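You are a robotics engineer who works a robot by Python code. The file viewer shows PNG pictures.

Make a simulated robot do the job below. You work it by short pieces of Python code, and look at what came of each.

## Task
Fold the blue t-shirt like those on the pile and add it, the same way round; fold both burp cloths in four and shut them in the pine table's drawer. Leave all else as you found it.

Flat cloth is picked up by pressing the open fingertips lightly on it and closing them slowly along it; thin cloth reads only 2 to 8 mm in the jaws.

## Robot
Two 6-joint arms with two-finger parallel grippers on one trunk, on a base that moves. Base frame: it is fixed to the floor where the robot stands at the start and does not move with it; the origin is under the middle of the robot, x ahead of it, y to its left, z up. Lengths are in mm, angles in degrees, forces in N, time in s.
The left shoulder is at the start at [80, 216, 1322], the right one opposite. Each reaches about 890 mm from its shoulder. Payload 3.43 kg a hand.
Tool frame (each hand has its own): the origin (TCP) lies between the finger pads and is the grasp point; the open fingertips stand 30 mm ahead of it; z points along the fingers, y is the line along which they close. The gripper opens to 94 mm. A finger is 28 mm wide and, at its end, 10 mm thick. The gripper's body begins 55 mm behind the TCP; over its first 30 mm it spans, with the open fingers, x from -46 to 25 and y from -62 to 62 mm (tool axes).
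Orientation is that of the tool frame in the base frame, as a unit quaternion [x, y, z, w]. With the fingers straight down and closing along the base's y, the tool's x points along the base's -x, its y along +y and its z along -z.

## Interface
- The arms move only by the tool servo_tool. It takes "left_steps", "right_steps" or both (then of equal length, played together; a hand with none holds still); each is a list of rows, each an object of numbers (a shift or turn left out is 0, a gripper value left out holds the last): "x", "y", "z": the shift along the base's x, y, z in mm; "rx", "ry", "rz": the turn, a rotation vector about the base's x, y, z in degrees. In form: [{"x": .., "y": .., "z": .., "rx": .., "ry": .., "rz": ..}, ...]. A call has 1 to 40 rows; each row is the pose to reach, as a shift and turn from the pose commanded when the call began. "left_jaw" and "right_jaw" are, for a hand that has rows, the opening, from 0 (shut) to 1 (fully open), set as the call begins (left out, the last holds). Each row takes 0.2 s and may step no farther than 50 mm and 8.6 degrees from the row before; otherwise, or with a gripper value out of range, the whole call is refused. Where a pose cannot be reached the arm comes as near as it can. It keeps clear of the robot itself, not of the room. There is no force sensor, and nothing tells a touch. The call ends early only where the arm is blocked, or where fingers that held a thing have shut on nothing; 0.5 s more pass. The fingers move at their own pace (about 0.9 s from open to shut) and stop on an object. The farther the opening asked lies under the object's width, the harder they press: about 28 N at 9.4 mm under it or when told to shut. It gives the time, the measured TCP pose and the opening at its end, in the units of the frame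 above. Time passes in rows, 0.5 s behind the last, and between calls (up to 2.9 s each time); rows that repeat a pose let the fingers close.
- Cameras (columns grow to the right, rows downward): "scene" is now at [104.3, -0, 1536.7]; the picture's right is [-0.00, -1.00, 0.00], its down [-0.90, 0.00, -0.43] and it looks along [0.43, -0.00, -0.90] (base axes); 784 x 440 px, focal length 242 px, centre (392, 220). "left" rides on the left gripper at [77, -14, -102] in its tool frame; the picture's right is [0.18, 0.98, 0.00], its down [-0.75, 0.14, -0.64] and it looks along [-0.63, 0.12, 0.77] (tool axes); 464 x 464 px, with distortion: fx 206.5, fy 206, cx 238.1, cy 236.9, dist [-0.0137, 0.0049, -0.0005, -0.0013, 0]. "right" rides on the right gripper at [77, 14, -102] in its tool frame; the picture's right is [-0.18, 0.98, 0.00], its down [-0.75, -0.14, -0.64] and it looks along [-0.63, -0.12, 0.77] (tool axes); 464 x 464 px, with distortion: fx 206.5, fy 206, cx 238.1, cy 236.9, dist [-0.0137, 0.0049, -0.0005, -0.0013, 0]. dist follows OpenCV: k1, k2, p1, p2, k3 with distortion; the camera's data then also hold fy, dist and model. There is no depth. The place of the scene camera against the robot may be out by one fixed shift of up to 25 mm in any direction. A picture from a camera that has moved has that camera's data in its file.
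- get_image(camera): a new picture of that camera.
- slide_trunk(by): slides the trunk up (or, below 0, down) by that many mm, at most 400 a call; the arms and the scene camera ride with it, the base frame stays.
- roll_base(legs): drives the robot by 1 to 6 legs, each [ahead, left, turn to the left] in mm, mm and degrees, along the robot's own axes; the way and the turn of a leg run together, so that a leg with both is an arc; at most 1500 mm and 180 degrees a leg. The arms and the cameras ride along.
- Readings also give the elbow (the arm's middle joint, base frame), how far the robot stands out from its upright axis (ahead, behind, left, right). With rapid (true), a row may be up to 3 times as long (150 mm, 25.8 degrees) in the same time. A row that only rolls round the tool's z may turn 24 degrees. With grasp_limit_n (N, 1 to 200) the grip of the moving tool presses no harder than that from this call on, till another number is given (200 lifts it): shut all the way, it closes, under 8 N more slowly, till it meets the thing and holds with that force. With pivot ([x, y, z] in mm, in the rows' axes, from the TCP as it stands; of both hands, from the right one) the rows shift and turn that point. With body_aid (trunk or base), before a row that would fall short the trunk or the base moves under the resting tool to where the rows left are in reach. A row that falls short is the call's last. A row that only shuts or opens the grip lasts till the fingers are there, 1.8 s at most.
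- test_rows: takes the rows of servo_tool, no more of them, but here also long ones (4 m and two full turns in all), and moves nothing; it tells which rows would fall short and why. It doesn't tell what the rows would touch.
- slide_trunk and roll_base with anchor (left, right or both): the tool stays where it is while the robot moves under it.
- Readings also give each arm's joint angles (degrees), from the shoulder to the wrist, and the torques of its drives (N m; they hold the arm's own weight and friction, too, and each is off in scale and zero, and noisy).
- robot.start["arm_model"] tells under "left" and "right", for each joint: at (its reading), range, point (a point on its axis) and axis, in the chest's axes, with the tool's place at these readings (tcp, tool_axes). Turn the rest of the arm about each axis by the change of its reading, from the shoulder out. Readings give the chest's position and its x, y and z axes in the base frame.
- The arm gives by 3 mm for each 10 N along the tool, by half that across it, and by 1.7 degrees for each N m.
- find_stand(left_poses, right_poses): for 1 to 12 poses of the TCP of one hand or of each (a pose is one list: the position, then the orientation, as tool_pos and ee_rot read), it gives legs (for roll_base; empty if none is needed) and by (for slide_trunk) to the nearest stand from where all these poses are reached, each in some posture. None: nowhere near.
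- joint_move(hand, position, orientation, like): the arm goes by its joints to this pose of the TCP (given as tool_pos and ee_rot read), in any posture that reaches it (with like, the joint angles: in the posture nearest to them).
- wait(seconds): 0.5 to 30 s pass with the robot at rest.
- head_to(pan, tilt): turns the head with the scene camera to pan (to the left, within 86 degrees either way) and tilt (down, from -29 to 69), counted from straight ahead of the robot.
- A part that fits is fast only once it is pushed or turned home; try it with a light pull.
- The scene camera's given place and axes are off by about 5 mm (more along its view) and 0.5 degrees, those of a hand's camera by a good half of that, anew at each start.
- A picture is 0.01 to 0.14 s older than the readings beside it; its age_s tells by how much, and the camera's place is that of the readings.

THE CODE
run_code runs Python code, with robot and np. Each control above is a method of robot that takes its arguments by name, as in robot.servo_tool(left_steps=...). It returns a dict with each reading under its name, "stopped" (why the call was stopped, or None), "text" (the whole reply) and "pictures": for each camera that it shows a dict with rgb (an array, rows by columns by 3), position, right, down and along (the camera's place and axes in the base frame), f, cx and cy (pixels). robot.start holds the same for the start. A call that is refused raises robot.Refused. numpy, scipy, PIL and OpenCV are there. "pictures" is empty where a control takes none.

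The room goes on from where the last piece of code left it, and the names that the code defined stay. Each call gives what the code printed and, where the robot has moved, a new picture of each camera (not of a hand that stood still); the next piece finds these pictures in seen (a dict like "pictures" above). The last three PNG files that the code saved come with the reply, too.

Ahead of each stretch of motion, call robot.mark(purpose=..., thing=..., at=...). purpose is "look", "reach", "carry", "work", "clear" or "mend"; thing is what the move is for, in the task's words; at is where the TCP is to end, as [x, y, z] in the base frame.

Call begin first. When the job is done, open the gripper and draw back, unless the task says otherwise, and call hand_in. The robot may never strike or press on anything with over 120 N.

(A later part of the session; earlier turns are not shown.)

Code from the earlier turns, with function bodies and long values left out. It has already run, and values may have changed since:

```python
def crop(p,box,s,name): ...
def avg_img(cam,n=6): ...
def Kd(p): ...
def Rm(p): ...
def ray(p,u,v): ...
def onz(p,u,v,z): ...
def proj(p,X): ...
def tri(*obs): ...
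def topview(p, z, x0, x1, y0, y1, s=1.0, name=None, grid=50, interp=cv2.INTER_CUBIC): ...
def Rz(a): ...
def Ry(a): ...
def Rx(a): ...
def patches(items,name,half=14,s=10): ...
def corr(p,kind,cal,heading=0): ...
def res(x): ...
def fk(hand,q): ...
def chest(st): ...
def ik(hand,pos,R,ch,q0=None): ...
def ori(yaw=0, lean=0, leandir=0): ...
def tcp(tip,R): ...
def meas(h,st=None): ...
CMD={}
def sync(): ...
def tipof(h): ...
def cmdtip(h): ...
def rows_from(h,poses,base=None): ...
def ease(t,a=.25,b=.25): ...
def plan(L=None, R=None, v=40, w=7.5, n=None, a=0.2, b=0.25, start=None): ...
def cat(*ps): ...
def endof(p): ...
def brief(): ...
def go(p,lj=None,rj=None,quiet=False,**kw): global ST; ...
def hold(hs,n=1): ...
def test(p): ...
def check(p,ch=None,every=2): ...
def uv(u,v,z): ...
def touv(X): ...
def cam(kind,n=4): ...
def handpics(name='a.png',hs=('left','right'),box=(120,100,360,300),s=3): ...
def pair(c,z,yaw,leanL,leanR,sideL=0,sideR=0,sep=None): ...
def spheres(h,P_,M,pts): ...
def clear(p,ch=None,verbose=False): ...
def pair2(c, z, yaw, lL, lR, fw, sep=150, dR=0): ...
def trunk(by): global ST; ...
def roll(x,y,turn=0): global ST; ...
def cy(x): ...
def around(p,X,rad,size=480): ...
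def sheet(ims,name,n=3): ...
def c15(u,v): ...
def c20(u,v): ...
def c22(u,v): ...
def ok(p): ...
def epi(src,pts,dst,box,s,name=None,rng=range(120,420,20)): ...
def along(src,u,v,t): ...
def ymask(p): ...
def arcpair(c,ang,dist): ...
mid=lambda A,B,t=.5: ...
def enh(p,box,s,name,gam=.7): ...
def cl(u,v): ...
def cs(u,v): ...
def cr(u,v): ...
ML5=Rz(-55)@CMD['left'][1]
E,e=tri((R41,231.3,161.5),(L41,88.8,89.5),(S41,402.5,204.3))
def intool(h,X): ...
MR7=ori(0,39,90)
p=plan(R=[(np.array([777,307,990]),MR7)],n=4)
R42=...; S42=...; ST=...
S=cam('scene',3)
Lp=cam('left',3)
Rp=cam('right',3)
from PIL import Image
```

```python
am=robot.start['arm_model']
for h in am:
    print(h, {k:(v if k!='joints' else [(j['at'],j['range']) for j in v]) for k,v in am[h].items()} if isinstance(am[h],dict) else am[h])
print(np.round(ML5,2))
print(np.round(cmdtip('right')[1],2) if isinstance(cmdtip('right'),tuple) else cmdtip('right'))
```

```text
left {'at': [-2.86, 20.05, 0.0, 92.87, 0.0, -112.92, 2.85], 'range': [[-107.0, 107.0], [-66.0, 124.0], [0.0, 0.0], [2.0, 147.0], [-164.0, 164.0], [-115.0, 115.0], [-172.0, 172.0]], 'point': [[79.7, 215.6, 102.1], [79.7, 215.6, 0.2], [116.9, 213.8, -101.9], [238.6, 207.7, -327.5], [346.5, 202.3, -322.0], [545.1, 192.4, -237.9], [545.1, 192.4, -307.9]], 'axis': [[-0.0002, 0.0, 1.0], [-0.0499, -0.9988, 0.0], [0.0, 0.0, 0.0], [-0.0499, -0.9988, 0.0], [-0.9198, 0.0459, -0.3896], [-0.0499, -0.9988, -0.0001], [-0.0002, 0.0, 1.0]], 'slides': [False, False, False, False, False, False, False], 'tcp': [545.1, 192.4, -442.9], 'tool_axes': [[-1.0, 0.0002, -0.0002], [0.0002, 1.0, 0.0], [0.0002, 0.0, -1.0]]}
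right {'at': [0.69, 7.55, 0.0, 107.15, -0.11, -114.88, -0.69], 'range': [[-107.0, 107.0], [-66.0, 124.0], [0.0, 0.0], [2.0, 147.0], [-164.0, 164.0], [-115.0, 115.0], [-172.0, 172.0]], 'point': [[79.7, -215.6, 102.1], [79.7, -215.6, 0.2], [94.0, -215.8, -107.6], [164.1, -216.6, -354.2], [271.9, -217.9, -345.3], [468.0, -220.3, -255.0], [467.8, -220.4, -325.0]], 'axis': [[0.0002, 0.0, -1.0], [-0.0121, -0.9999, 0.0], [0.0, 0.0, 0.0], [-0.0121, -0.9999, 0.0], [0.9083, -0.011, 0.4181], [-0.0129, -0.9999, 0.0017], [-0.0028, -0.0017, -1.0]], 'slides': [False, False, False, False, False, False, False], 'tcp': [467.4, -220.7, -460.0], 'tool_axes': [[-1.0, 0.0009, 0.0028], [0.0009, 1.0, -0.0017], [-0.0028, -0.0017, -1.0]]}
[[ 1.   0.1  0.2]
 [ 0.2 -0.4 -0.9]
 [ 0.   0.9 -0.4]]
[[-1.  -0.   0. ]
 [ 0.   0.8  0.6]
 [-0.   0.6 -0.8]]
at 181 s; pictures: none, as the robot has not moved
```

```python
ch=chest(ST)
qL=ST['left_joint angles'];qR=ST['right_joint angles']
for tipL in [(745,335,1185),(745,335,1100),(700,335,1100),(780,335,1100),(720,380,1100),(720,280,1100)]:
    for d in [0,-15,-25,-35]:
        M=Rz(d)@ML5
        q,e,pts=ik('left',tcp(np.array(tipL,float),M),M,ch,qL)
        Epos=np.array(tipL)+Rz(d)@np.array([41,-39,-181])
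        out=[]
        for az in [100,110,120,130]:
            MR=ori(az+180,80,az)
            q2,e2,p2=ik('right',tcp(Epos,MR),MR,ch,qR)
            out.append((az,int(q2[5]),int(q2[6]),round(e2)))
        print(tipL,d,'qL',np.round(q[[0,4,5,6]]),round(e),out)
```

```text
(745, 335, 1185) 0 qL [   7.   74. -106. -123.] 0 [(100, -100, 99, 0), (110, -108, 91, 0), (120, -114, 78, 0), (130, -114, 63, 17)]
(745, 335, 1185) -15 qL [   7.   83. -113. -132.] 0 [(100, -101, 100, 0), (110, -109, 93, 0), (120, -114, 83, 5), (130, -114, 59, 11)]
(745, 335, 1185) -25 qL [   6.   88. -115. -138.] 14 [(100, -101, 101, 0), (110, -109, 95, 0), (120, -114, 87, 9), (130, -114, 59, 12)]
(745, 335, 1185) -35 qL [   5.   91. -115. -143.] 37 [(100, -102, 102, 0), (110, -110, 96, 0), (120, -114, 89, 11), (130, -114, 58, 16)]
(745, 335, 1100) 0 qL [   7.   71. -102. -136.] 0 [(100, -97, 83, 0), (110, -103, 69, 0), (120, -105, 61, 20), (130, -109, 59, 42)]
(745, 335, 1100) -15 qL [   7.   79. -111. -144.] 0 [(100, -98, 85, 0), (110, -105, 74, 0), (120, -107, 60, 12), (130, -111, 58, 34)]
(745, 335, 1100) -25 qL [   6.   82. -115. -150.] 10 [(100, -99, 86, 0), (110, -106, 77, 0), (120, -108, 60, 7), (130, -112, 58, 29)]
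(745, 335, 1100) -35 qL [   5.   84. -115. -155.] 36 [(100, -99, 87, 0), (110, -107, 79, 0), (120, -110, 59, 1), (130, -113, 57, 23)]
(700, 335, 1100) 0 qL [   8.   73. -104. -132.] 0 [(100, -98, 89, 0), (110, -106, 82, 0), (120, -112, 71, 0), (130, -113, 58, 14)]
(700, 335, 1100) -15 qL [   8.   81. -113. -140.] 0 [(100, -99, 90, 0), (110, -107, 84, 0), (120, -114, 74, 0), (130, -114, 56, 6)]
(700, 335, 1100) -25 qL [   7.   85. -115. -145.] 14 [(100, -100, 91, 0), (110, -108, 85, 0), (120, -114, 76, 0), (130, -114, 53, 1)]
(700, 335, 1100) -35 qL [   5.   88. -115. -150.] 39 [(100, -100, 92, 0), (110, -108, 86, 0), (120, -114, 79, 3), (130, -114, 50, 4)]
(780, 335, 1100) 0 qL [   7.   70. -101. -139.] 0 [(100, -95, 74, 0), (110, -98, 64, 18), (120, -102, 62, 41), (130, -106, 60, 64)]
(780, 335, 1100) -15 qL [   7.   77. -110. -148.] 0 [(100, -97, 77, 0), (110, -100, 63, 11), (120, -104, 61, 34), (130, -107, 59, 57)]
(780, 335, 1100) -25 qL [   6.   79. -115. -155.] 6 [(100, -98, 80, 0), (110, -101, 62, 5), (120, -105, 61, 28), (130, -109, 59, 51)]
(780, 335, 1100) -35 qL [   5.   81. -115. -161.] 32 [(100, -98, 82, 0), (110, -103, 64, 0), (120, -106, 61, 23), (130, -110, 58, 45)]
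(720, 380, 1100) 0 qL [  14.   76. -107. -136.] 0 [(100, -93, 87, 0), (110, -100, 78, 0), (120, -104, 62, 7), (130, -107, 60, 30)]
(720, 380, 1100) -15 qL [  13.   83. -115. -143.] 4 [(100, -94, 89, 0), (110, -102, 81, 0), (120, -106, 64, 0), (130, -109, 59, 22)]
(720, 380, 1100) -25 qL [  12.   86. -115. -149.] 28 [(100, -94, 90, 0), (110, -102, 82, 0), (120, -108, 70, 0), (130, -110, 59, 16)]
(720, 380, 1100) -35 qL [  10.   89. -115. -153.] 53 [(100, -95, 91, 0), (110, -103, 84, 0), (120, -110, 74, 0), (130, -111, 59, 10)]
(720, 280, 1100) 0 qL [   0.   67.  -99. -132.] 0 [(100, -103, 85, 0), (110, -110, 77, 0), (120, -112, 58, 4), (130, -114, 54, 25)]
(720, 280, 1100) -15 qL [   1.   76. -107. -140.] 0 [(100, -105, 87, 0), (110, -112, 79, 0), (120, -114, 58, 3), (130, -114, 51, 19)]
(720, 280, 1100) -25 qL [   0.   80. -113. -146.] 0 [(100, -106, 87, 0), (110, -113, 80, 0), (120, -113, 51, 7), (130, -114, 49, 15)]
(720, 280, 1100) -35 qL [  -1.   83. -115. -151.] 18 [(100, -106, 88, 0), (110, -114, 82, 0), (120, -114, 73, 23), (130, -114, 49, 13)]
at 181 s; pictures: none, as the robot has not moved
```

```python
ML6=Rz(-15)@ML5; tL6=np.array([700,335,1110.])
MR6=ori(118+180,78,118)
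E6=tL6+Rz(-15)@np.array([41,-39,-181])
tR6=E6-55*MR6[:,2]
tL0,_=cmdtip('left');tR0,MR0=cmdtip('right')
p=plan(L=[(tL0+(tL6-tL0)*.4,mid(ML5,ML6,.4)),(tL6,ML6)],R=[((785,255,980),mid(MR0,MR6,.3)),(tR6,MR6)],v=30,w=7.5,a=.3,b=.4)
print(len(p['left']),E6,tR6);clear(p);check(p,every=4)
if ok(p):
    robot.mark(purpose='reach',thing='second corner of the yellow burp cloth',at=[float(x) for x in tcp(tR6,MR6)])
    go(p,rj=62)
    S=cam('scene',3); Lp=cam('left',3); Rp=cam('right',3)
    enh(S,(320,150,480,290),6,'s.png')
    Image.fromarray(Rp['rgb'].astype('uint8')).resize((928,928),Image.LANCZOS).save('r.png')
    Image.fromarray(Lp['rgb'].astype('uint8')).resize((928,928),Image.LANCZOS).save('l.png')
```

```text
18 [729.5 286.7 929. ] [754.8 239.2 940.4]
arm gap [85, 89, 96, 107, 122, 131, 137, 145, 154, 164, 175, 183, 184, 185, 185, 186, 186, 186]
over table [204, 203, 201, 199, 196, 193, 191, 188, 186, 184, 182, 175, 168, 162, 157, 154, 152, 151]
ik err [0, 0, 0, 0, 0, 5, 8, 10, 12, 12, 13, 12, 12, 11, 11, 10, 10, 10]
left 0 [ 738.  362. 1195.] q [   8.   33.    0.  115.   74. -106. -123.] err 0.0 elbow [ 499.  518. 1022.]
left 4 [ 728.  362. 1175.] q [   8.   31.    0.  114.   77. -108. -127.] err 0.0 elbow [ 488.  518. 1013.]
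left 8 [ 714.  363. 1148.] q [   8.   28.    0.  113.   79. -110. -132.] err 0.0 elbow [ 473.  516. 1003.]
left 12 [ 704.  363. 1128.] q [   8.   26.    0.  111.   81. -112. -136.] err 0.0 elbow [464. 515. 997.]
left 16 [ 701.  363. 1121.] q [   8.   26.    0.  110.   82. -113. -138.] err 0.0 elbow [463. 514. 996.]
left 17 [ 701.  363. 1121.] q [   8.   26.    0.  110.   82. -113. -138.] err 0.0 elbow [463. 514. 996.]
right 0 [ 778.  286. 1013.] q [ -11.   33.    0.   92.   41. -110.   32.] err 0.0 elbow [ 503.  100. 1021.]
right 4 [ 789.  246. 1006.] q [  -5.   36.    0.   82.   48. -115.   40.] err 0.4 elbow [ 525.   79. 1037.]
right 5 [ 791.  236. 1002.] q [  -3.   38.    0.   77.   51. -115.   43.] err 5.7 elbow [ 531.   72. 1042.]
right 6 [793. 231. 997.] q [  -2.   39.    0.   72.   54. -115.   47.] err 8.7 elbow [ 537.   68. 1047.]
right 7 [793. 227. 992.] q [  -2.   40.    0.   67.   57. -115.   51.] err 10.8 elbow [ 543.   65. 1053.]
right 8 [793. 224. 986.] q [  -1.   41.    0.   62.   59. -115.   55.] err 12.2 elbow [ 547.   61. 1057.]
right 9 [791. 221. 979.] q [  -0.   42.    0.   57.   62. -115.   58.] err 12.9 elbow [ 551.   58. 1061.]
right 10 [788. 218. 973.] q [   1.   43.    0.   53.   64. -115.   62.] err 13.0 elbow [ 554.   55. 1064.]
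right 11 [784. 216. 966.] q [   1.   43.    0.   49.   66. -115.   65.] err 12.8 elbow [ 555.   52. 1065.]
right 12 [780. 215. 961.] q [   2.   43.    0.   46.   69. -115.   69.] err 12.3 elbow [ 555.   50. 1065.]
right 13 [777. 214. 956.] q [   2.   42.    0.   45.   70. -115.   71.] err 11.7 elbow [ 553.   48. 1064.]
right 14 [773. 214. 952.] q [   2.   42.    0.   44.   72. -115.   74.] err 11.2 elbow [ 551.   47. 1062.]
right 15 [771. 213. 949.] q [   2.   42.    0.   43.   73. -115.   75.] err 10.8 elbow [ 549.   46. 1060.]
right 16 [769. 213. 947.] q [   3.   41.    0.   43.   73. -115.   76.] err 10.5 elbow [ 548.   46. 1058.]
right 17 [769. 213. 947.] q [   3.   41.    0.   43.   74. -115.   77.] err 10.4 elbow [ 548.   46. 1058.]
right hand would fall short: row 6, 7, 8, 9, 10, 11, 12, 13, 14, 15, 16, 17, 18 (row 6: joint 5 at its end (1 is at the shoulder); short by 10.0 mm and 6.0 degrees; no clear posture reaches the last pose from here; it does with the base 71.0 mm ahead and -71.0 to the left; it does with the tool turned by [1.0, -3.0, -15.0] degrees about the base axes; with body_aid the robot looks for a place from which the rows are in reach)
at 181 s; pictures: scene
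```

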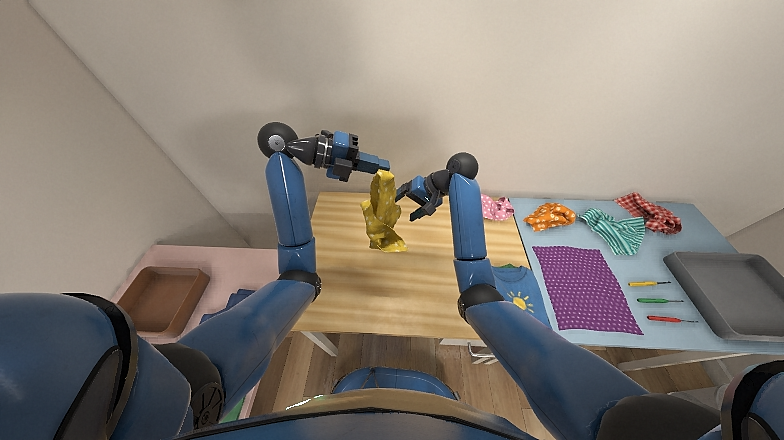

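```python
MR6=ori(108+180,80,108)
tR6=E6-55*ori(115+180,80,115)[:,2]
p=plan(L=[(tL0+(tL6-tL0)*.4,mid(ML5,ML6,.4)),(tL6,ML6)],R=[((785,258,980),Rz(-4)@mid(MR0,MR6,.3)),(tR6,MR6)],v=30,w=7.5,a=.3,b=.4)
print(len(p['left']),E6,tR6);clear(p)
if ok(p):
    robot.mark(purpose='reach',thing='second corner of the yellow burp cloth',at=[float(x) for x in tcp(tR6,MR6)])
    go(p,rj=62)
    S=cam('scene',3); Lp=cam('left',3); Rp=cam('right',3)
    enh(S,(320,150,480,290),6,'s.png')
    Image.fromarray(Rp['rgb'].astype('uint8')).resize((928,928),Image.LANCZOS).save('r.png')
    Image.fromarray(Lp['rgb'].astype('uint8')).resize((928,928),Image.LANCZOS).save('l.png')
```

```text
19 [729.5 286.7 929. ] [752.4 237.6 938.6]
arm gap [85, 88, 94, 103, 116, 124, 131, 139, 149, 159, 170, 181, 185, 186, 187, 187, 188, 188, 188]
over table [203, 204, 202, 200, 197, 195, 192, 190, 187, 185, 183, 176, 168, 161, 155, 151, 148, 146, 146]
t 185.0 stopped None chest [198.0, 267.5, 1306.2]
  left tip [ 699.4  334.3 1109.1] cmd [ 700.  335. 1110.] w 2.3 q [7.9, 25.6, 0.0, 110.2, 81.5, -113.0, -138.2] tq [0.42, 14.24, 0.67, 4.47, 0.83, 0.8, -0.06] elbow [462.0, 514.0, 996.0]
  right tip [752.1 236.8 938.5] cmd [752.4 237.6 938.6] w 62.4 q [4.8, 32.5, 0.0, 56.9, 78.8, -111.4, 85.5] tq [-0.08, 18.38, -0.01, 6.55, 1.18, -0.08, 0.0] elbow [507.0, 38.0, 1021.0]
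at 185 s; pictures: scene, right, left, s.png, r.png, l.png
```

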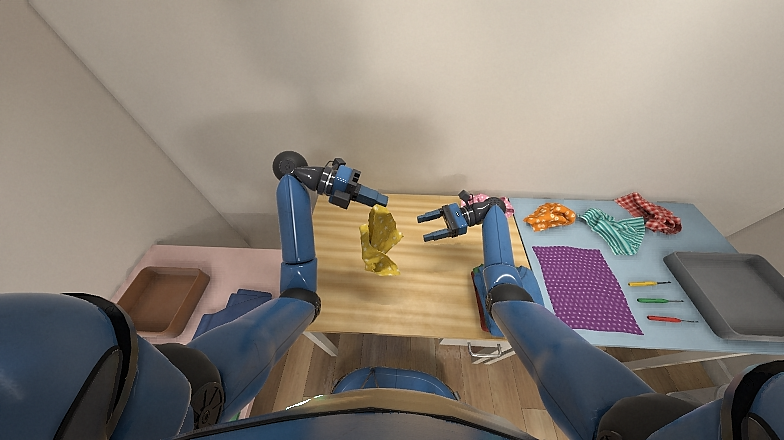

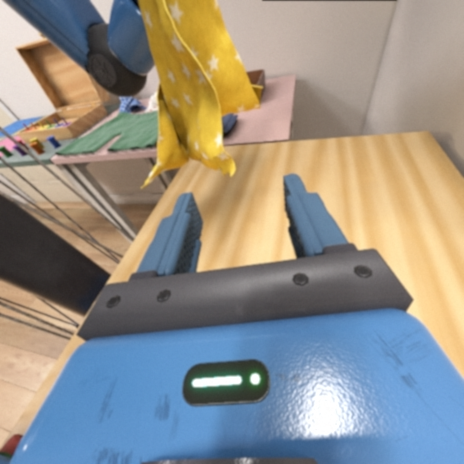

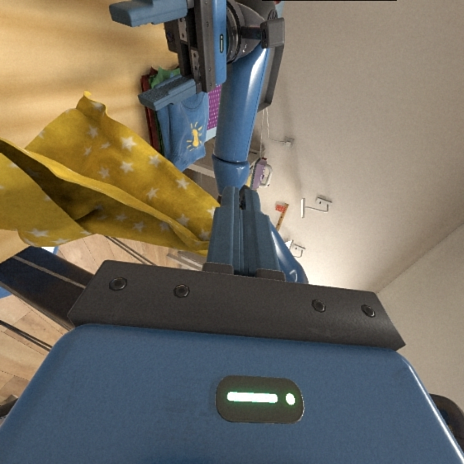

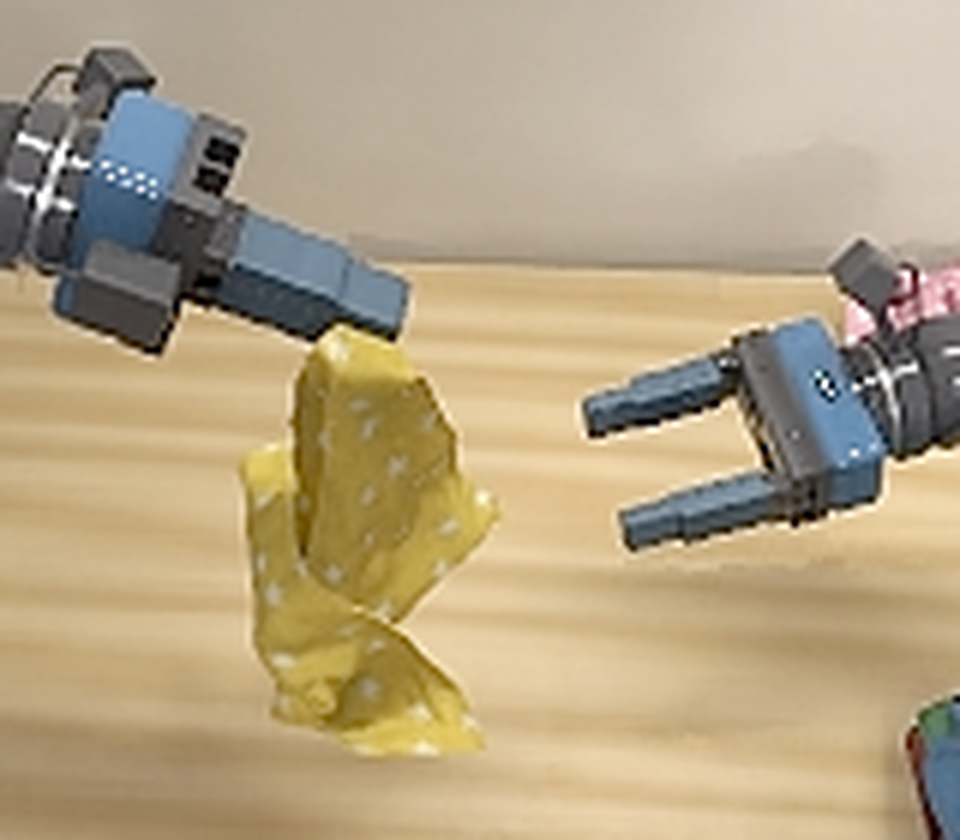

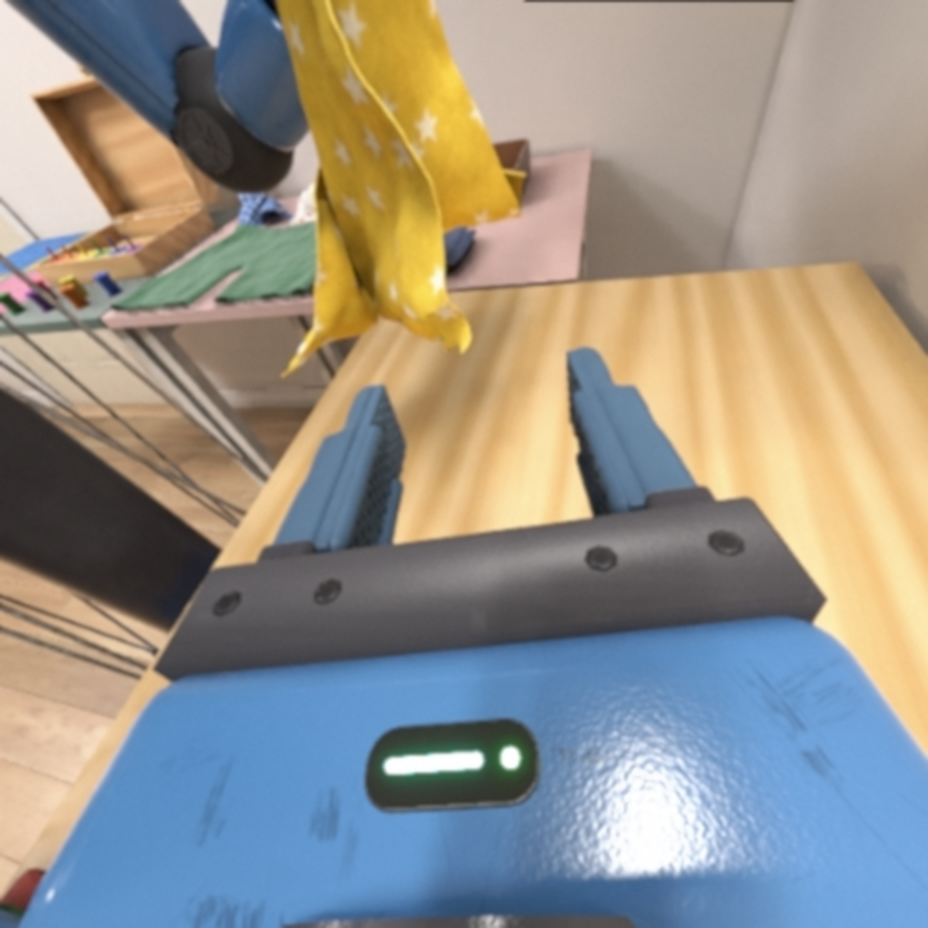

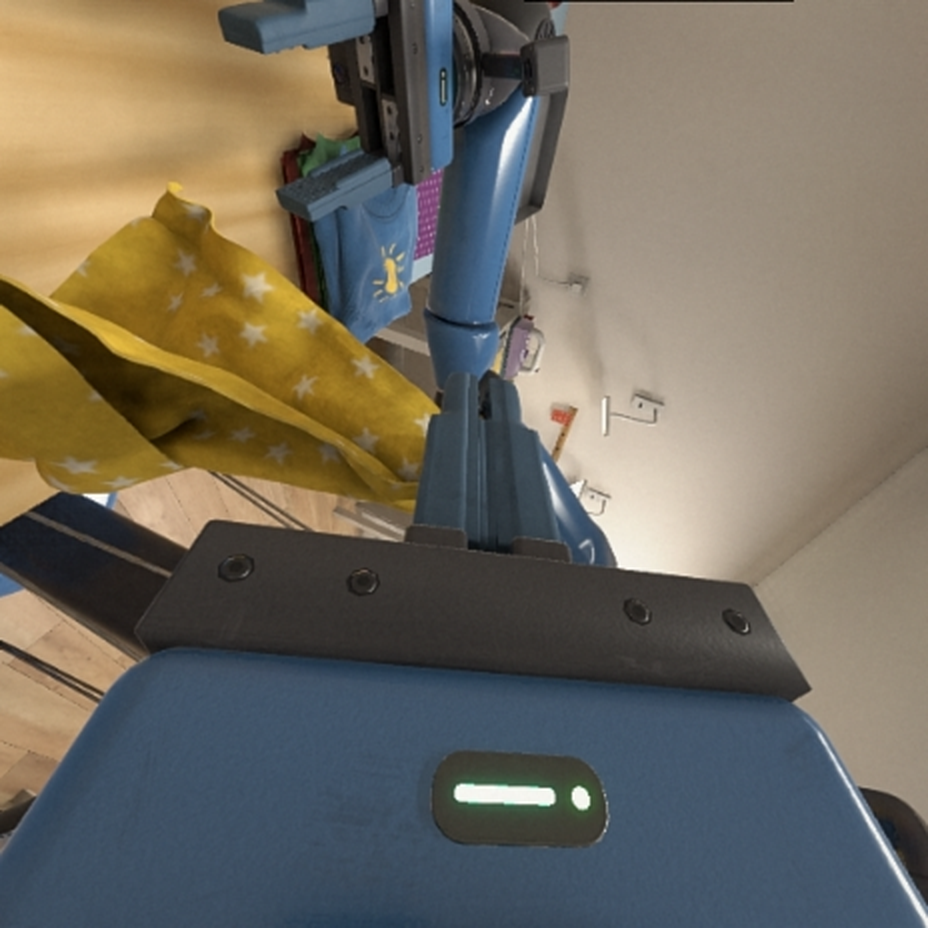

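```python
S=cam('scene',3); Lp=cam('left',3); Rp=cam('right',3)
a=enh(Rp,(170,100,290,200),8,'r.png'); b=enh(Lp,(20,70,140,170),8,'l.png'); c=enh(S,(370,205,430,265),14,'s.png')
print(tri((S,402.5,235),(Rp,232,175),(Lp,87,92)))
print(tri((Rp,232,175),(Lp,87,92)))
print(tri((S,402.5,235),(Rp,232,175)))
```

```text
(array([728.6, 287.8, 926.9]), [1.7, 1.7, 2.8])
(array([727.7, 288.4, 925.8]), [2.0, 2.0])
(array([730.6, 287. , 926.6]), [0.3, 0.3])
at 185 s; pictures: r.png, l.png, s.png
```

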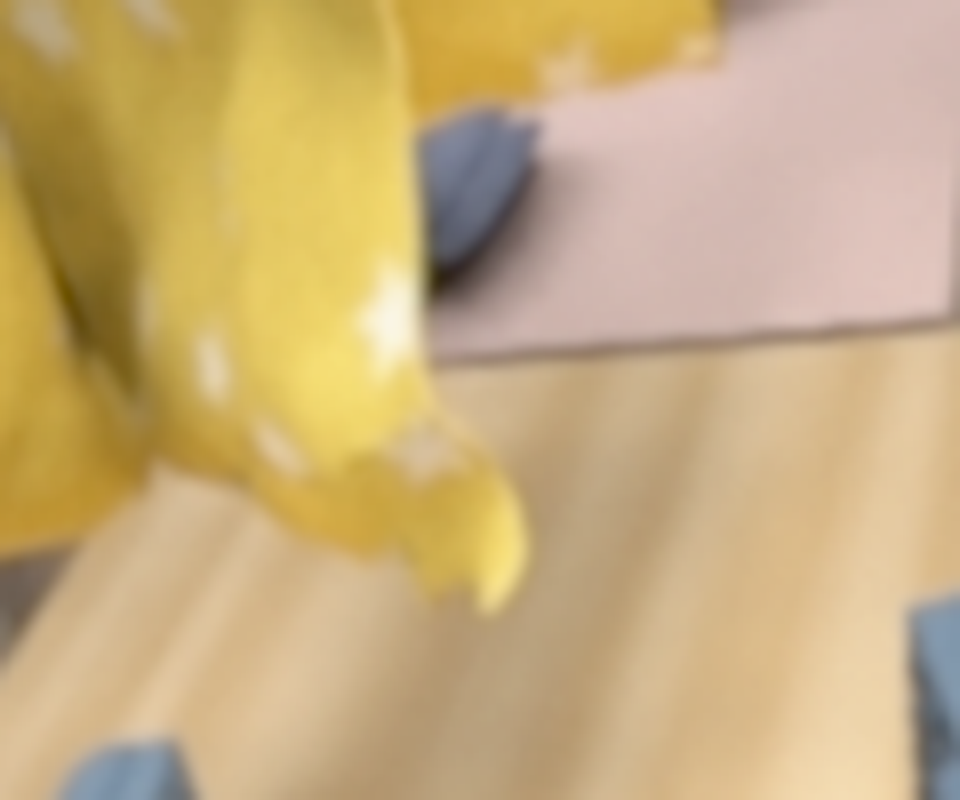

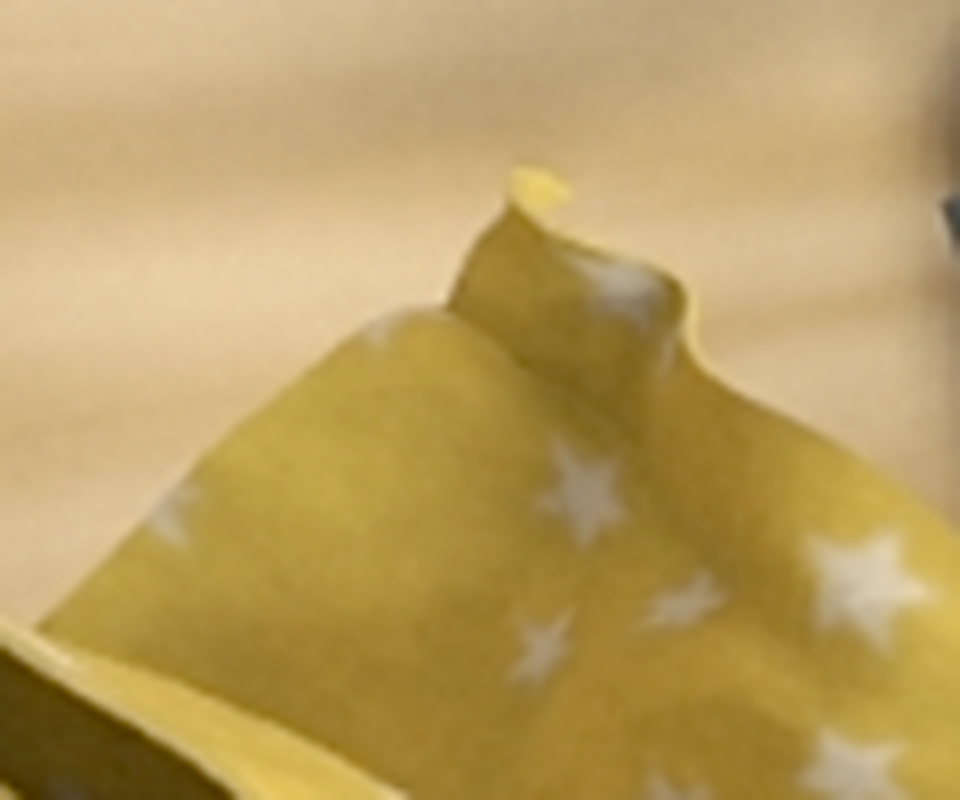

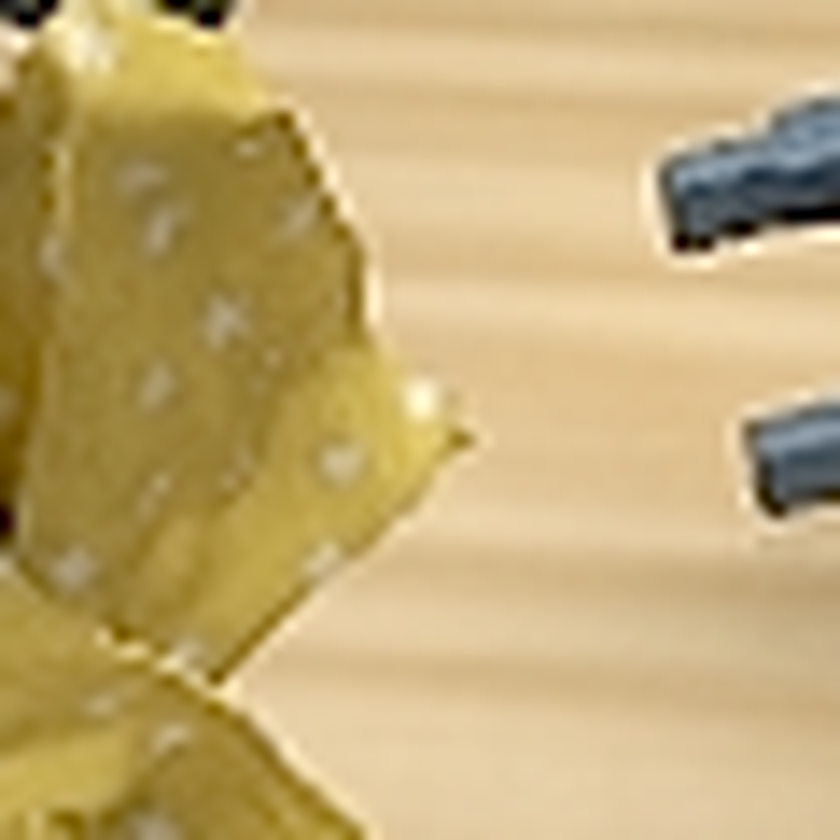

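```python
MR7=ori(116+180,82,116); tR7=np.array([713,309.5,932.])
p=plan(R=[(tR7,MR7)],v=25,w=5,a=.3,b=.5)
clear(p)
if ok(p):
    robot.mark(purpose='reach',thing='second corner of the yellow burp cloth',at=[float(x) for x in tcp(tR7,MR7)])
    go(p,rj=56)
    S=cam('scene',3); Lp=cam('left',3); Rp=cam('right',3)
    a=enh(Rp,(150,120,330,280),5,'r.png'); b=enh(Lp,(10,40,170,180),6,'l.png'); c=enh(S,(365,205,435,265),12,'s.png')
```

```text
arm gap [185, 176, 166, 156, 146, 143]
over table [145, 143, 140, 138, 136, 136]
t 186.8 stopped None chest [198.1, 267.6, 1306.2]
  left tip [ 699.5  334.4 1109.1] cmd [ 700.  335. 1110.] w 2.3 q [7.9, 25.6, 0.0, 110.2, 81.5, -113.0, -138.2] tq [0.63, 14.49, 0.15, 4.6, 0.88, 0.71, 0.01] elbow [462.0, 514.0, 996.0]
  right tip [712.7 309.  931.5] cmd [713.  309.5 932. ] w 56.6 q [-4.1, 31.3, 0.0, 56.3, 80.2, -110.6, 84.5] tq [0.09, 17.76, 0.06, 6.76, 1.14, -0.08, 0.05] elbow [501.0, 73.0, 1016.0]
at 187 s; pictures: scene, right, r.png, l.png, s.png
```

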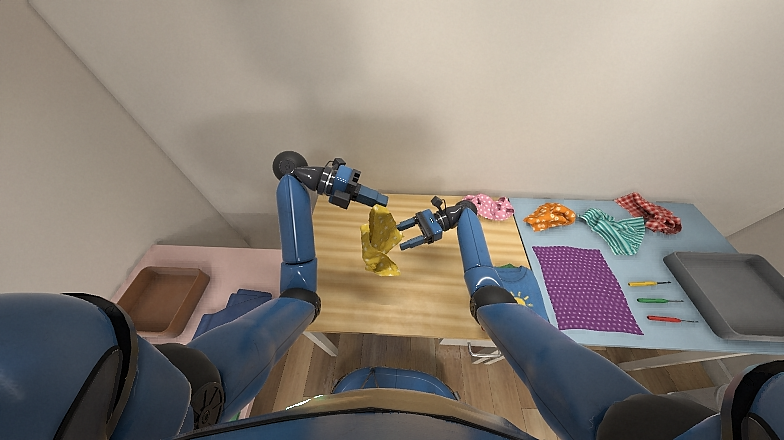

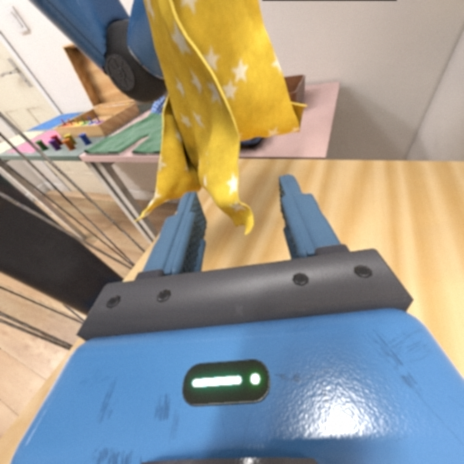

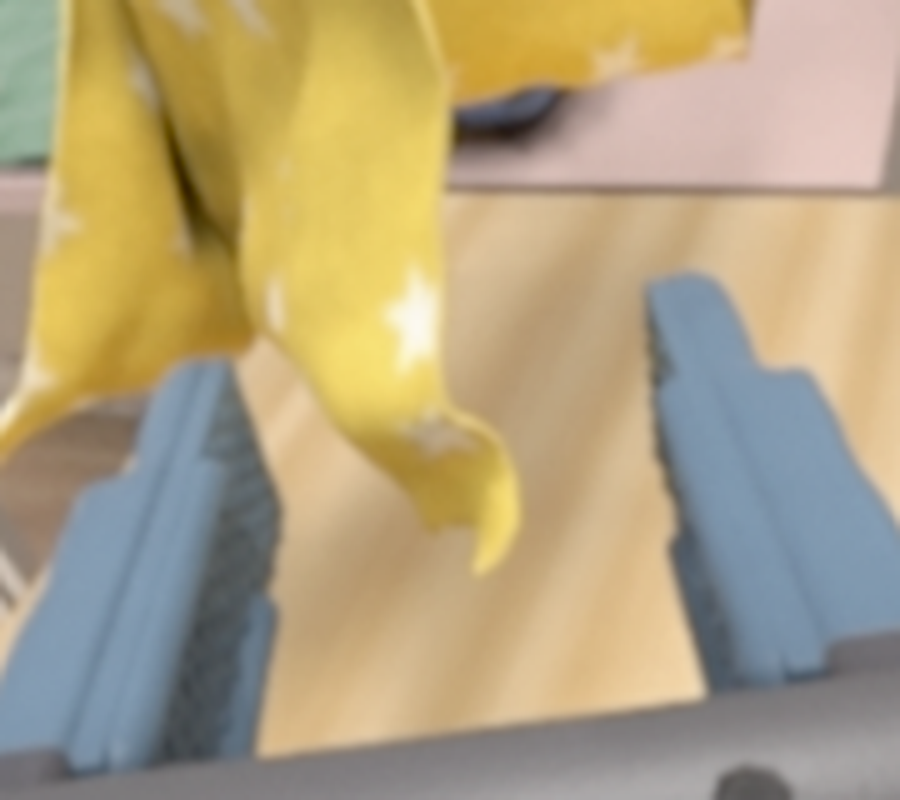

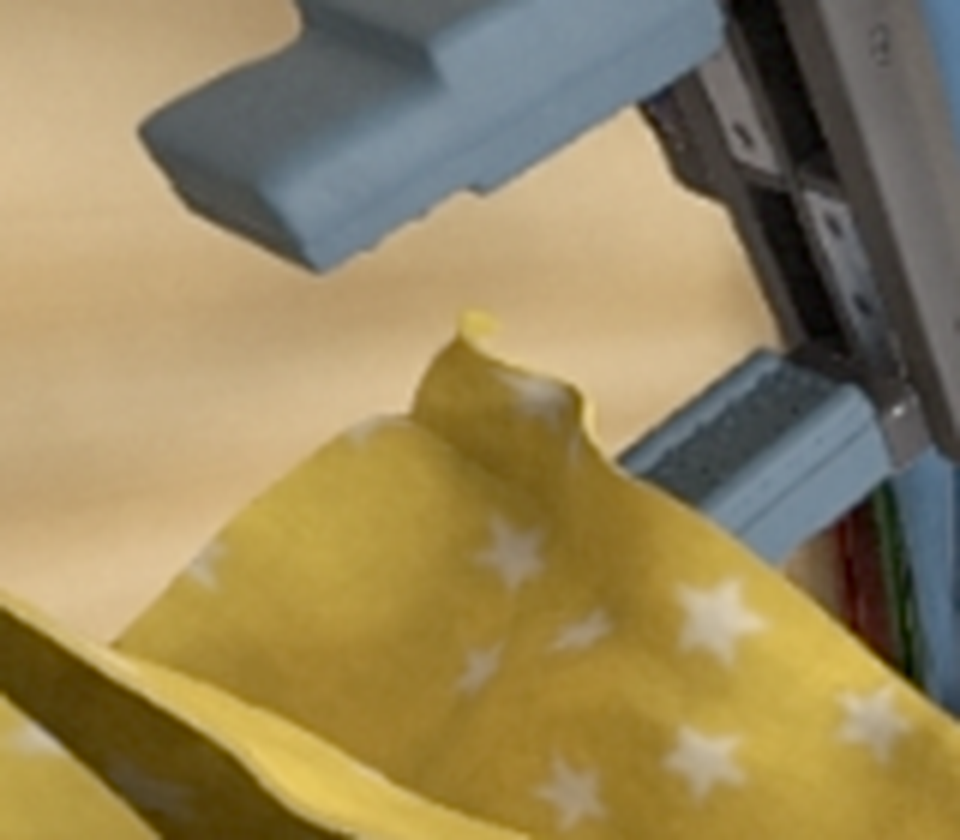

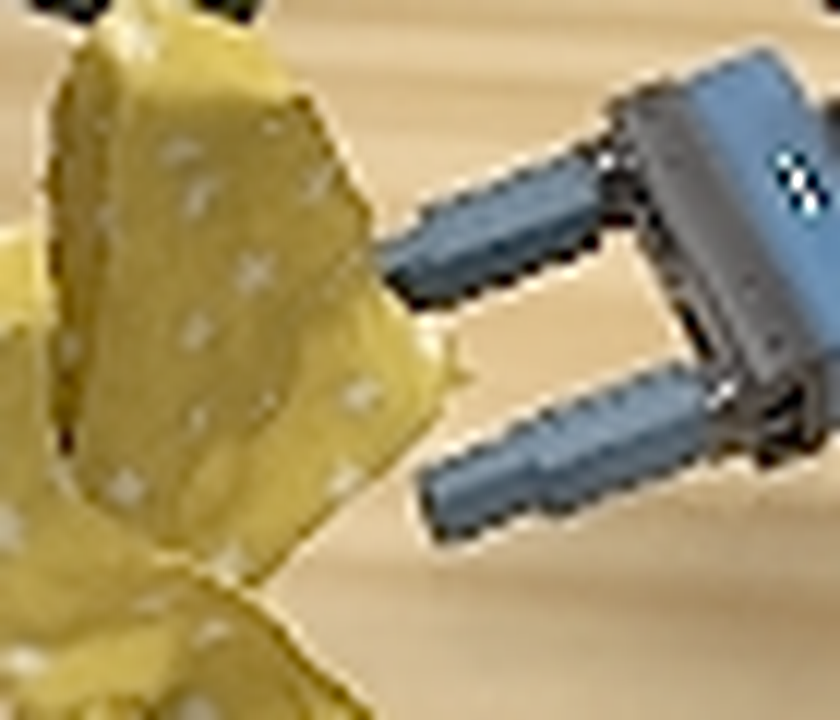

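```python
X,err=tri((S,403.3,236.2),(Rp,246.5,234.5),(Lp,88,92.5));print(X,err,intool('right',X))
X,err=tri((Rp,150+430/5,120+435/5),(Lp,10+535/6,40+395/6));print(X,err,intool('right',X))
X,err=tri((Rp,150+413/5,120+320/5),(Lp,10+720/6,40+620/6),(S,365+432/12,205+345/12));print(X,err,intool('right',X))
robot.mark(purpose='reach',thing='second corner of the yellow burp cloth',at=[float(x) for x in tcp(tR7,MR7)])
go(hold(['right'],4),rj=0,grasp_limit_n=25)
S=cam('scene',3); Lp=cam('left',3); Rp=cam('right',3)
a=enh(Rp,(150,120,330,280),5,'r.png'); b=enh(Lp,(10,40,170,180),6,'l.png'); c=enh(S,(345,195,435,285),10,'s.png')
```

```text
[727.2 285.8 925.3] [1.5, 2.2, 2.2] [-10.    2.8   3.9]
[720.2 293.  943. ] [2.0, 2.0] [ 8.8 -0.4 10.8]
[707.3 293.2 965.9] [17.1, 17.2, 2.3] [ 32.3 -12.   13.3]
t 189.4 stopped None chest [198.1, 267.5, 1306.2]
  left tip [ 699.5  334.3 1109.1] cmd [ 700.  335. 1110.] w 2.3 q [7.9, 25.6, 0.0, 110.2, 81.5, -113.0, -138.2] tq [0.78, 14.36, 0.41, 4.39, 0.84, 0.77, -0.03] elbow [462.0, 514.0, 996.0]
  right tip [712.8 309.  931.2] cmd [713.  309.5 932. ] w 2.0 q [-4.0, 31.4, 0.0, 55.8, 80.5, -110.5, 84.2] tq [-0.13, 17.98, 0.13, 6.51, 1.11, -0.16, 0.0] elbow [501.0, 73.0, 1016.0]
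at 189 s; pictures: scene, right, r.png, l.png, s.png
```

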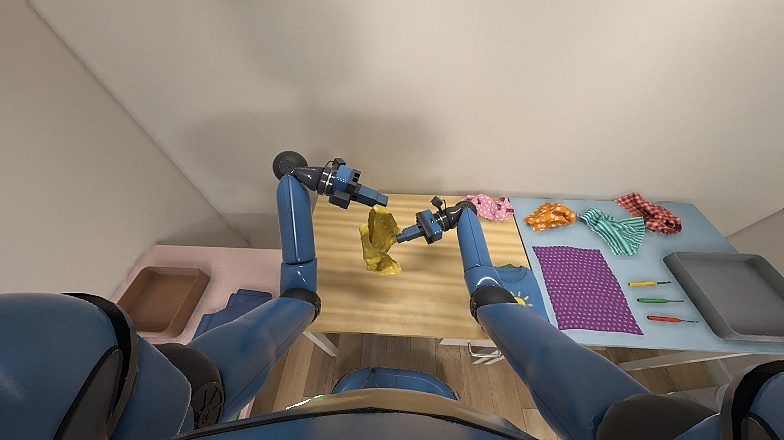

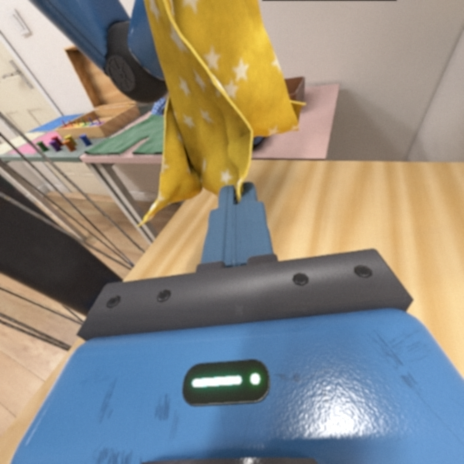

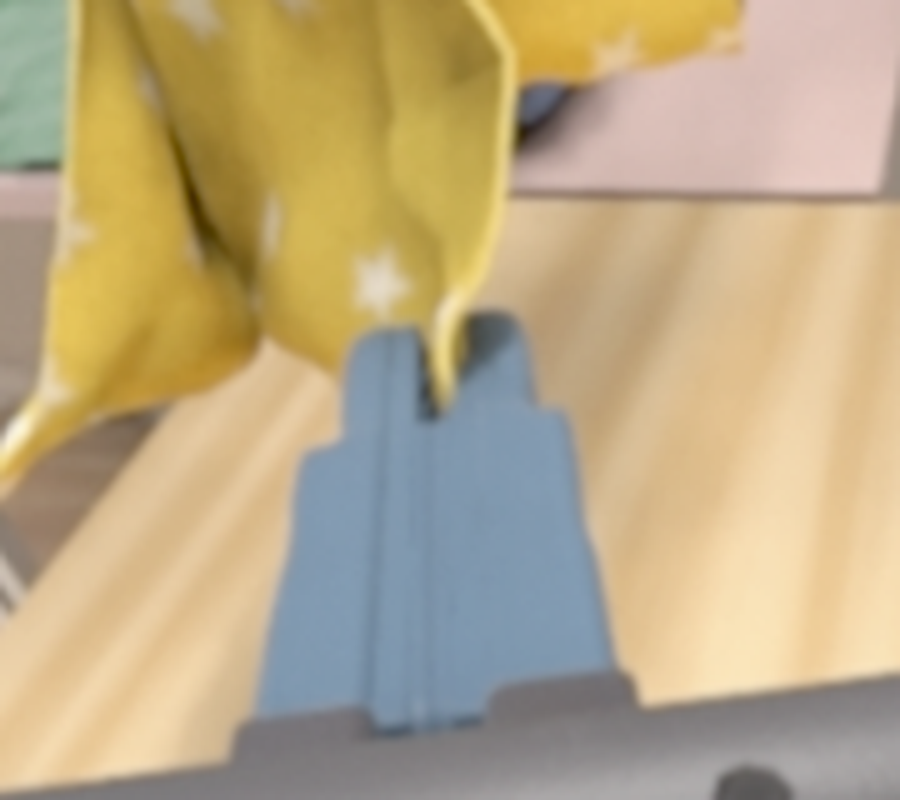

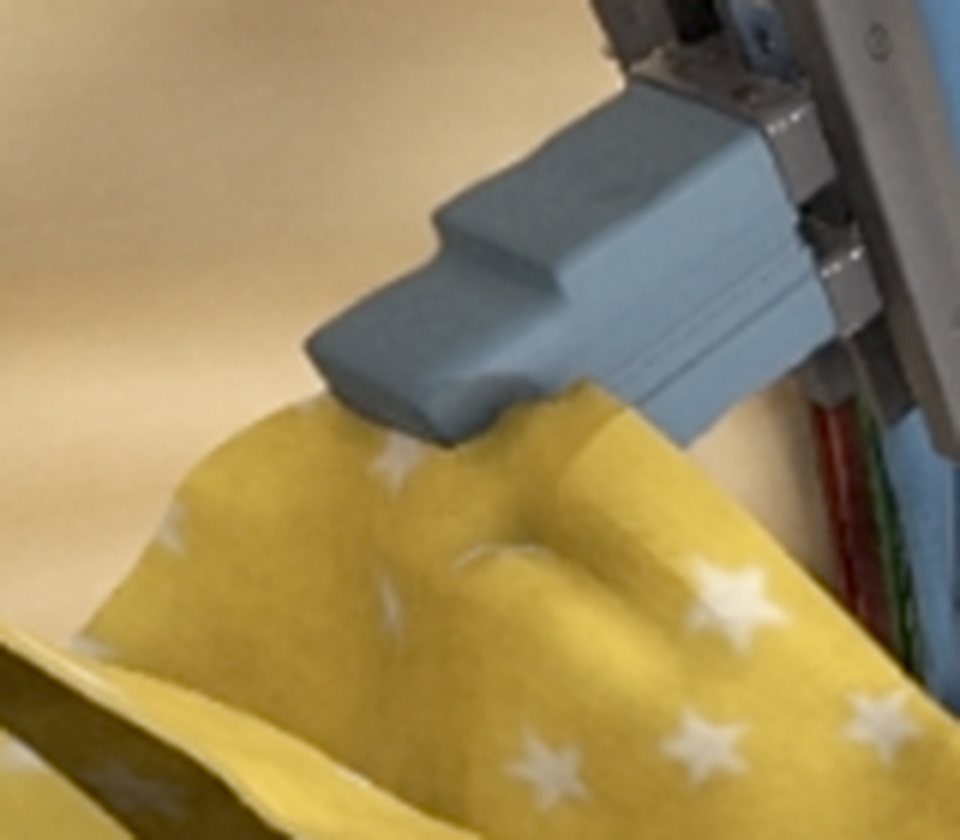

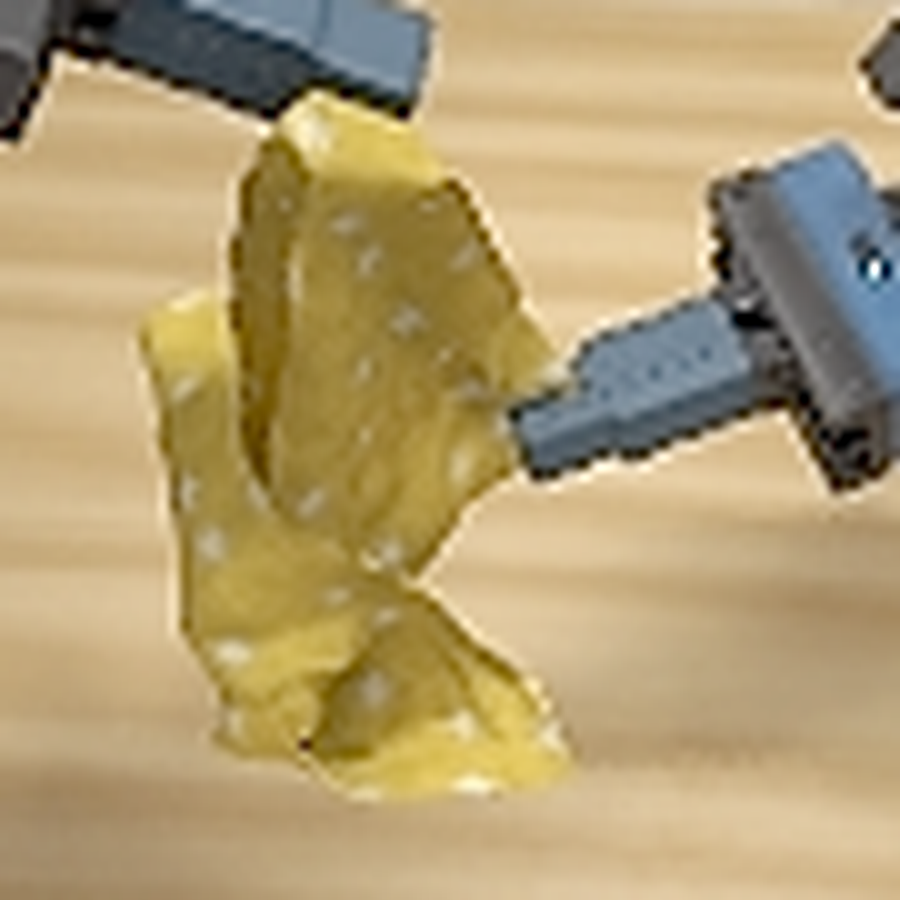

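```python
eL=np.array([-14,0,28.]);eR=np.array([14,0,10.])
def tip_for(ex,M,e): return np.array(ex,float)-M@(e-np.array([0,0,30.]))
def exits(p):
    return [(a[0]+a[1]@eL,b[0]+b[1]@eR) for a,b in zip(p['left'],p['right'])]
xL0=CMD['left'][0]+CMD['left'][1]@eL; xR0=CMD['right'][0]+CMD['right'][1]@eR
print(xL0,xR0,np.linalg.norm(xL0-xR0))
def Mz(z,x):
    z=np.array(z,float);z/=np.linalg.norm(z);x=np.array(x,float);x=x-z*(x@z);x/=np.linalg.norm(x);return np.c_[x,np.cross(z,x),z]
def zdir(lean,az): 
    l,a=np.radians(lean),np.radians(az);return np.array([np.sin(l)*np.cos(a),np.sin(l)*np.sin(a),-np.cos(l)])
ch=chest(ST);qL=ST['left_joint angles'];qR=ST['right_joint angles']
for x,z in [(620,1060),(660,1060),(700,900),(820,775),(850,775)]:
    for lean,az in [(65,-55),(55,-50),(45,-50)]:
        M=Mz(zdir(lean,az),(np.cos(np.radians(az+90)),np.sin(np.radians(az+90)),0.2))
        q,e,pts=ik('left',tcp(tip_for((x,385,z),M,eL),M),M,ch,qL);print('L',x,z,lean,az,np.round(q),round(e),np.round(pts[3]))
    for lean,az in [(62,60),(55,50),(45,70),(30,90),(10,90)]:
        M=Mz(zdir(lean,az),(0,1,0.3))
        q,e,pts=ik('right',tcp(tip_for((x,200,z),M,eR),M),M,ch,qR);print('   R',x,z,lean,az,np.round(q),round(e),np.round(pts[3]))
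```

```text
[ 686.1  337.3 1110.7] [720.8 293.5 948.6] 171.49756796448094
L 620 1060 65 -55 [  18.   -3.    0.  143.   62.  -99. -139.] 0 [290. 490. 942.]
L 620 1060 55 -50 [  12.    1.    0.  147.   50. -107. -129.] 2 [317. 495. 945.]
L 620 1060 45 -50 [   7.    6.    0.  147.   43. -115. -124.] 10 [347. 495. 950.]
   R 620 1060 62 60 [  7.  -5.   0. 142.  54. -96. 105.] 0 [289.  52. 942.]
   R 620 1060 55 50 [  1.  -4.   0. 147.  40. -98. 109.] 3 [293.  53. 942.]
   R 620 1060 45 70 [   3.    6.    0.  140.   49. -115.  122.] 10 [357.  51. 950.]
   R 620 1060 30 90 [  -2.    6.    0.  137.   45. -115.  126.] 71 [357.  57. 950.]
   R 620 1060 10 90 [ -13.    4.    0.  141.   17. -115.  117.] 108 [341.  68. 947.]
L 660 1060 65 -55 [  15.    2.    0.  137.   60.  -97. -139.] 0 [324. 499. 946.]
L 660 1060 55 -50 [  10.    6.    0.  141.   48. -105. -129.] 0 [348. 499. 950.]
L 660 1060 45 -50 [   6.   12.    0.  140.   41. -115. -124.] 5 [382. 498. 959.]
   R 660 1060 62 60 [  6.   1.   0. 136.  54. -95. 105.] 0 [326.  49. 945.]
   R 660 1060 55 50 [  1.   2.   0. 141.  39. -98. 109.] 0 [328.  54. 945.]
   R 660 1060 45 70 [   2.   12.    0.  133.   49. -115.  121.] 6 [393.  51. 960.]
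   R 660 1060 30 90 [  -1.   13.    0.  129.   44. -115.  125.] 67 [397.  57. 961.]
   R 660 1060 10 90 [ -11.   11.    0.  133.   18. -115.  116.] 104 [383.  75. 957.]
L 700 900 65 -55 [  13.   -4.    0.  111.   60.  -80. -166.] 0 [286. 488. 942.]
L 700 900 55 -50 [   9.   -4.    0.  117.   46.  -82. -153.] 0 [287. 487. 942.]
L 700 900 45 -50 [   5.    0.    0.  119.   36.  -90. -144.] 0 [312. 488. 944.]
   R 700 900 62 60 [  6.  -4.   0. 109.  55. -76.  80.] 0 [295.  52. 942.]
   R 700 900 55 50 [  1.  -6.   0. 116.  41. -72.  88.] 0 [279.  53. 942.]
   R 700 900 45 70 [  2.   4.   0. 110.  42. -94.  99.] 0 [345.  52. 948.]
   R 700 900 30 90 [  -3.   14.    0.  104.   33. -112.  108.] 0 [403.  61. 963.]
   R 700 900 10 90 [ -12.   15.    0.  106.   11. -115.  108.] 16 [408.  82. 966.]
L 820 775 65 -55 [   7.   13.    0.   73.   56.  -63. -172.] 35 [393. 501. 962.]
L 820 775 55 -50 [   6.   14.    0.   73.   51.  -62. -171.] 0 [396. 500. 963.]
L 820 775 45 -50 [   3.   16.    0.   76.   39.  -67. -160.] 0 [408. 495. 968.]
   R 820 775 62 60 [  4.  18.   0.  59.  65. -61.  54.] 0 [429.  45. 973.]
   R 820 775 55 50 [  1.  13.   0.  71.  51. -54.  67.] 0 [399.  54. 961.]
   R 820 775 45 70 [  2.  23.   0.  61.  45. -72.  78.] 0 [458.  51. 988.]
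   R 820 775 30 90 [ -2.  33.   0.  52.  30. -84.  90.] 0 [ 508.   65. 1021.]
   R 820 775 10 90 [ -9.  33.   0.  56.  10. -88. 100.] 0 [ 508.   93. 1024.]
L 850 775 65 -55 [   6.   18.    0.   67.   56.  -61. -172.] 38 [421. 503. 974.]
L 850 775 55 -50 [   6.   19.    0.   66.   51.  -60. -172.] 3 [427. 502. 976.]
L 850 775 45 -50 [   3.   21.    0.   68.   39.  -65. -161.] 0 [439. 496. 982.]
   R 850 775 62 60 [  4.  25.   0.  48.  67. -59.  50.] 0 [467.  43. 993.]
   R 850 775 55 50 [  1.  19.   0.  63.  52. -52.  65.] 0 [432.  54. 975.]
   R 850 775 45 70 [  2.  30.   0.  50.  46. -69.  75.] 0 [ 494.   51. 1010.]
   R 850 775 30 90 [ -2.  41.   0.  36.  31. -78.  86.] 0 [ 548.   66. 1059.]
   R 850 775 10 90 [ -9.  41.   0.  43.  10. -82.  98.] 0 [ 543.   97. 1057.]
at 189 s; pictures: none, as the robot has not moved
```

```python
ML8=Mz(zdir(60,-52),(np.cos(np.radians(38)),np.sin(np.radians(38)),0.2)); MR8=Mz(zdir(58,60),(0,1,0.3))
xL8=np.array([665,390,1060.]);xR8=np.array([665,202,1060.])
Ls=[];Rs=[]
d0=(xR0-xL0);d0n=d0/np.linalg.norm(d0);d1n=np.array([0,-1,0.]);om=np.arccos(d0n@d1n)
for t in [.25,.5,.75,1]:
    dn=(np.sin((1-t)*om)*d0n+np.sin(t*om)*d1n)/np.sin(om)
    xl=xL0+(xL8-xL0)*t; xr=xl+dn*(171.5+(188-171.5)*t)
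    Ml=mid(ML6,ML8,t);Mr=mid(MR7,MR8,t)
    Ls.append((tip_for(xl,Ml,eL),Ml));Rs.append((tip_for(xr,Mr,eR),Mr))
p=plan(L=Ls,R=Rs,v=26,w=6,a=.3,b=.35)
print([round(np.linalg.norm(a-b)) for a,b in exits(p)]);clear(p)
if ok(p):
    robot.mark(purpose='work',thing='yellow burp cloth: spread it between both hands',at=[float(x) for x in p['right'][-1][0]])
    go(p)
    S=cam('scene',3); Lp=cam('left',3); Rp=cam('right',3)
    c=enh(S,(310,170,490,320),6,'s.png')
    Image.fromarray(Rp['rgb'].astype('uint8')).resize((928,928),Image.LANCZOS).save('r.png')
    Image.fromarray(Lp['rgb'].astype('uint8')).resize((928,928),Image.LANCZOS).save('l.png')
```

```text
[171, 172, 172, 173, 176, 178, 179, 181, 183, 184, 184, 186, 187, 188, 188]
arm gap [144, 147, 152, 160, 165, 168, 170, 172, 174, 175, 175, 176, 176, 177, 177]
over table [136, 138, 141, 146, 153, 153, 155, 154, 155, 172, 178, 183, 187, 189, 190]
t 192.8 stopped None chest [198.1, 267.5, 1306.2]
  left tip [ 677.1  395.4 1060.1] cmd [ 677.7  396.2 1061.1] w 2.3 q [13.5, 4.6, 0.0, 138.2, 54.1, -101.1, -134.4] tq [1.23, 7.96, 0.15, 4.34, 0.64, 0.84, -0.08] elbow [338.0, 501.0, 948.0]
  right tip [ 676.9  207.2 1039. ] cmd [ 677.4  207.4 1039.7] w 2.0 q [4.5, 4.0, 0.0, 135.5, 50.1, -99.3, 108.9] tq [0.25, 8.75, 0.16, 5.48, 0.68, 0.85, -0.06] elbow [343.0, 49.0, 947.0]
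at 194 s; pictures: scene, right, left, s.png, r.png, l.png
```

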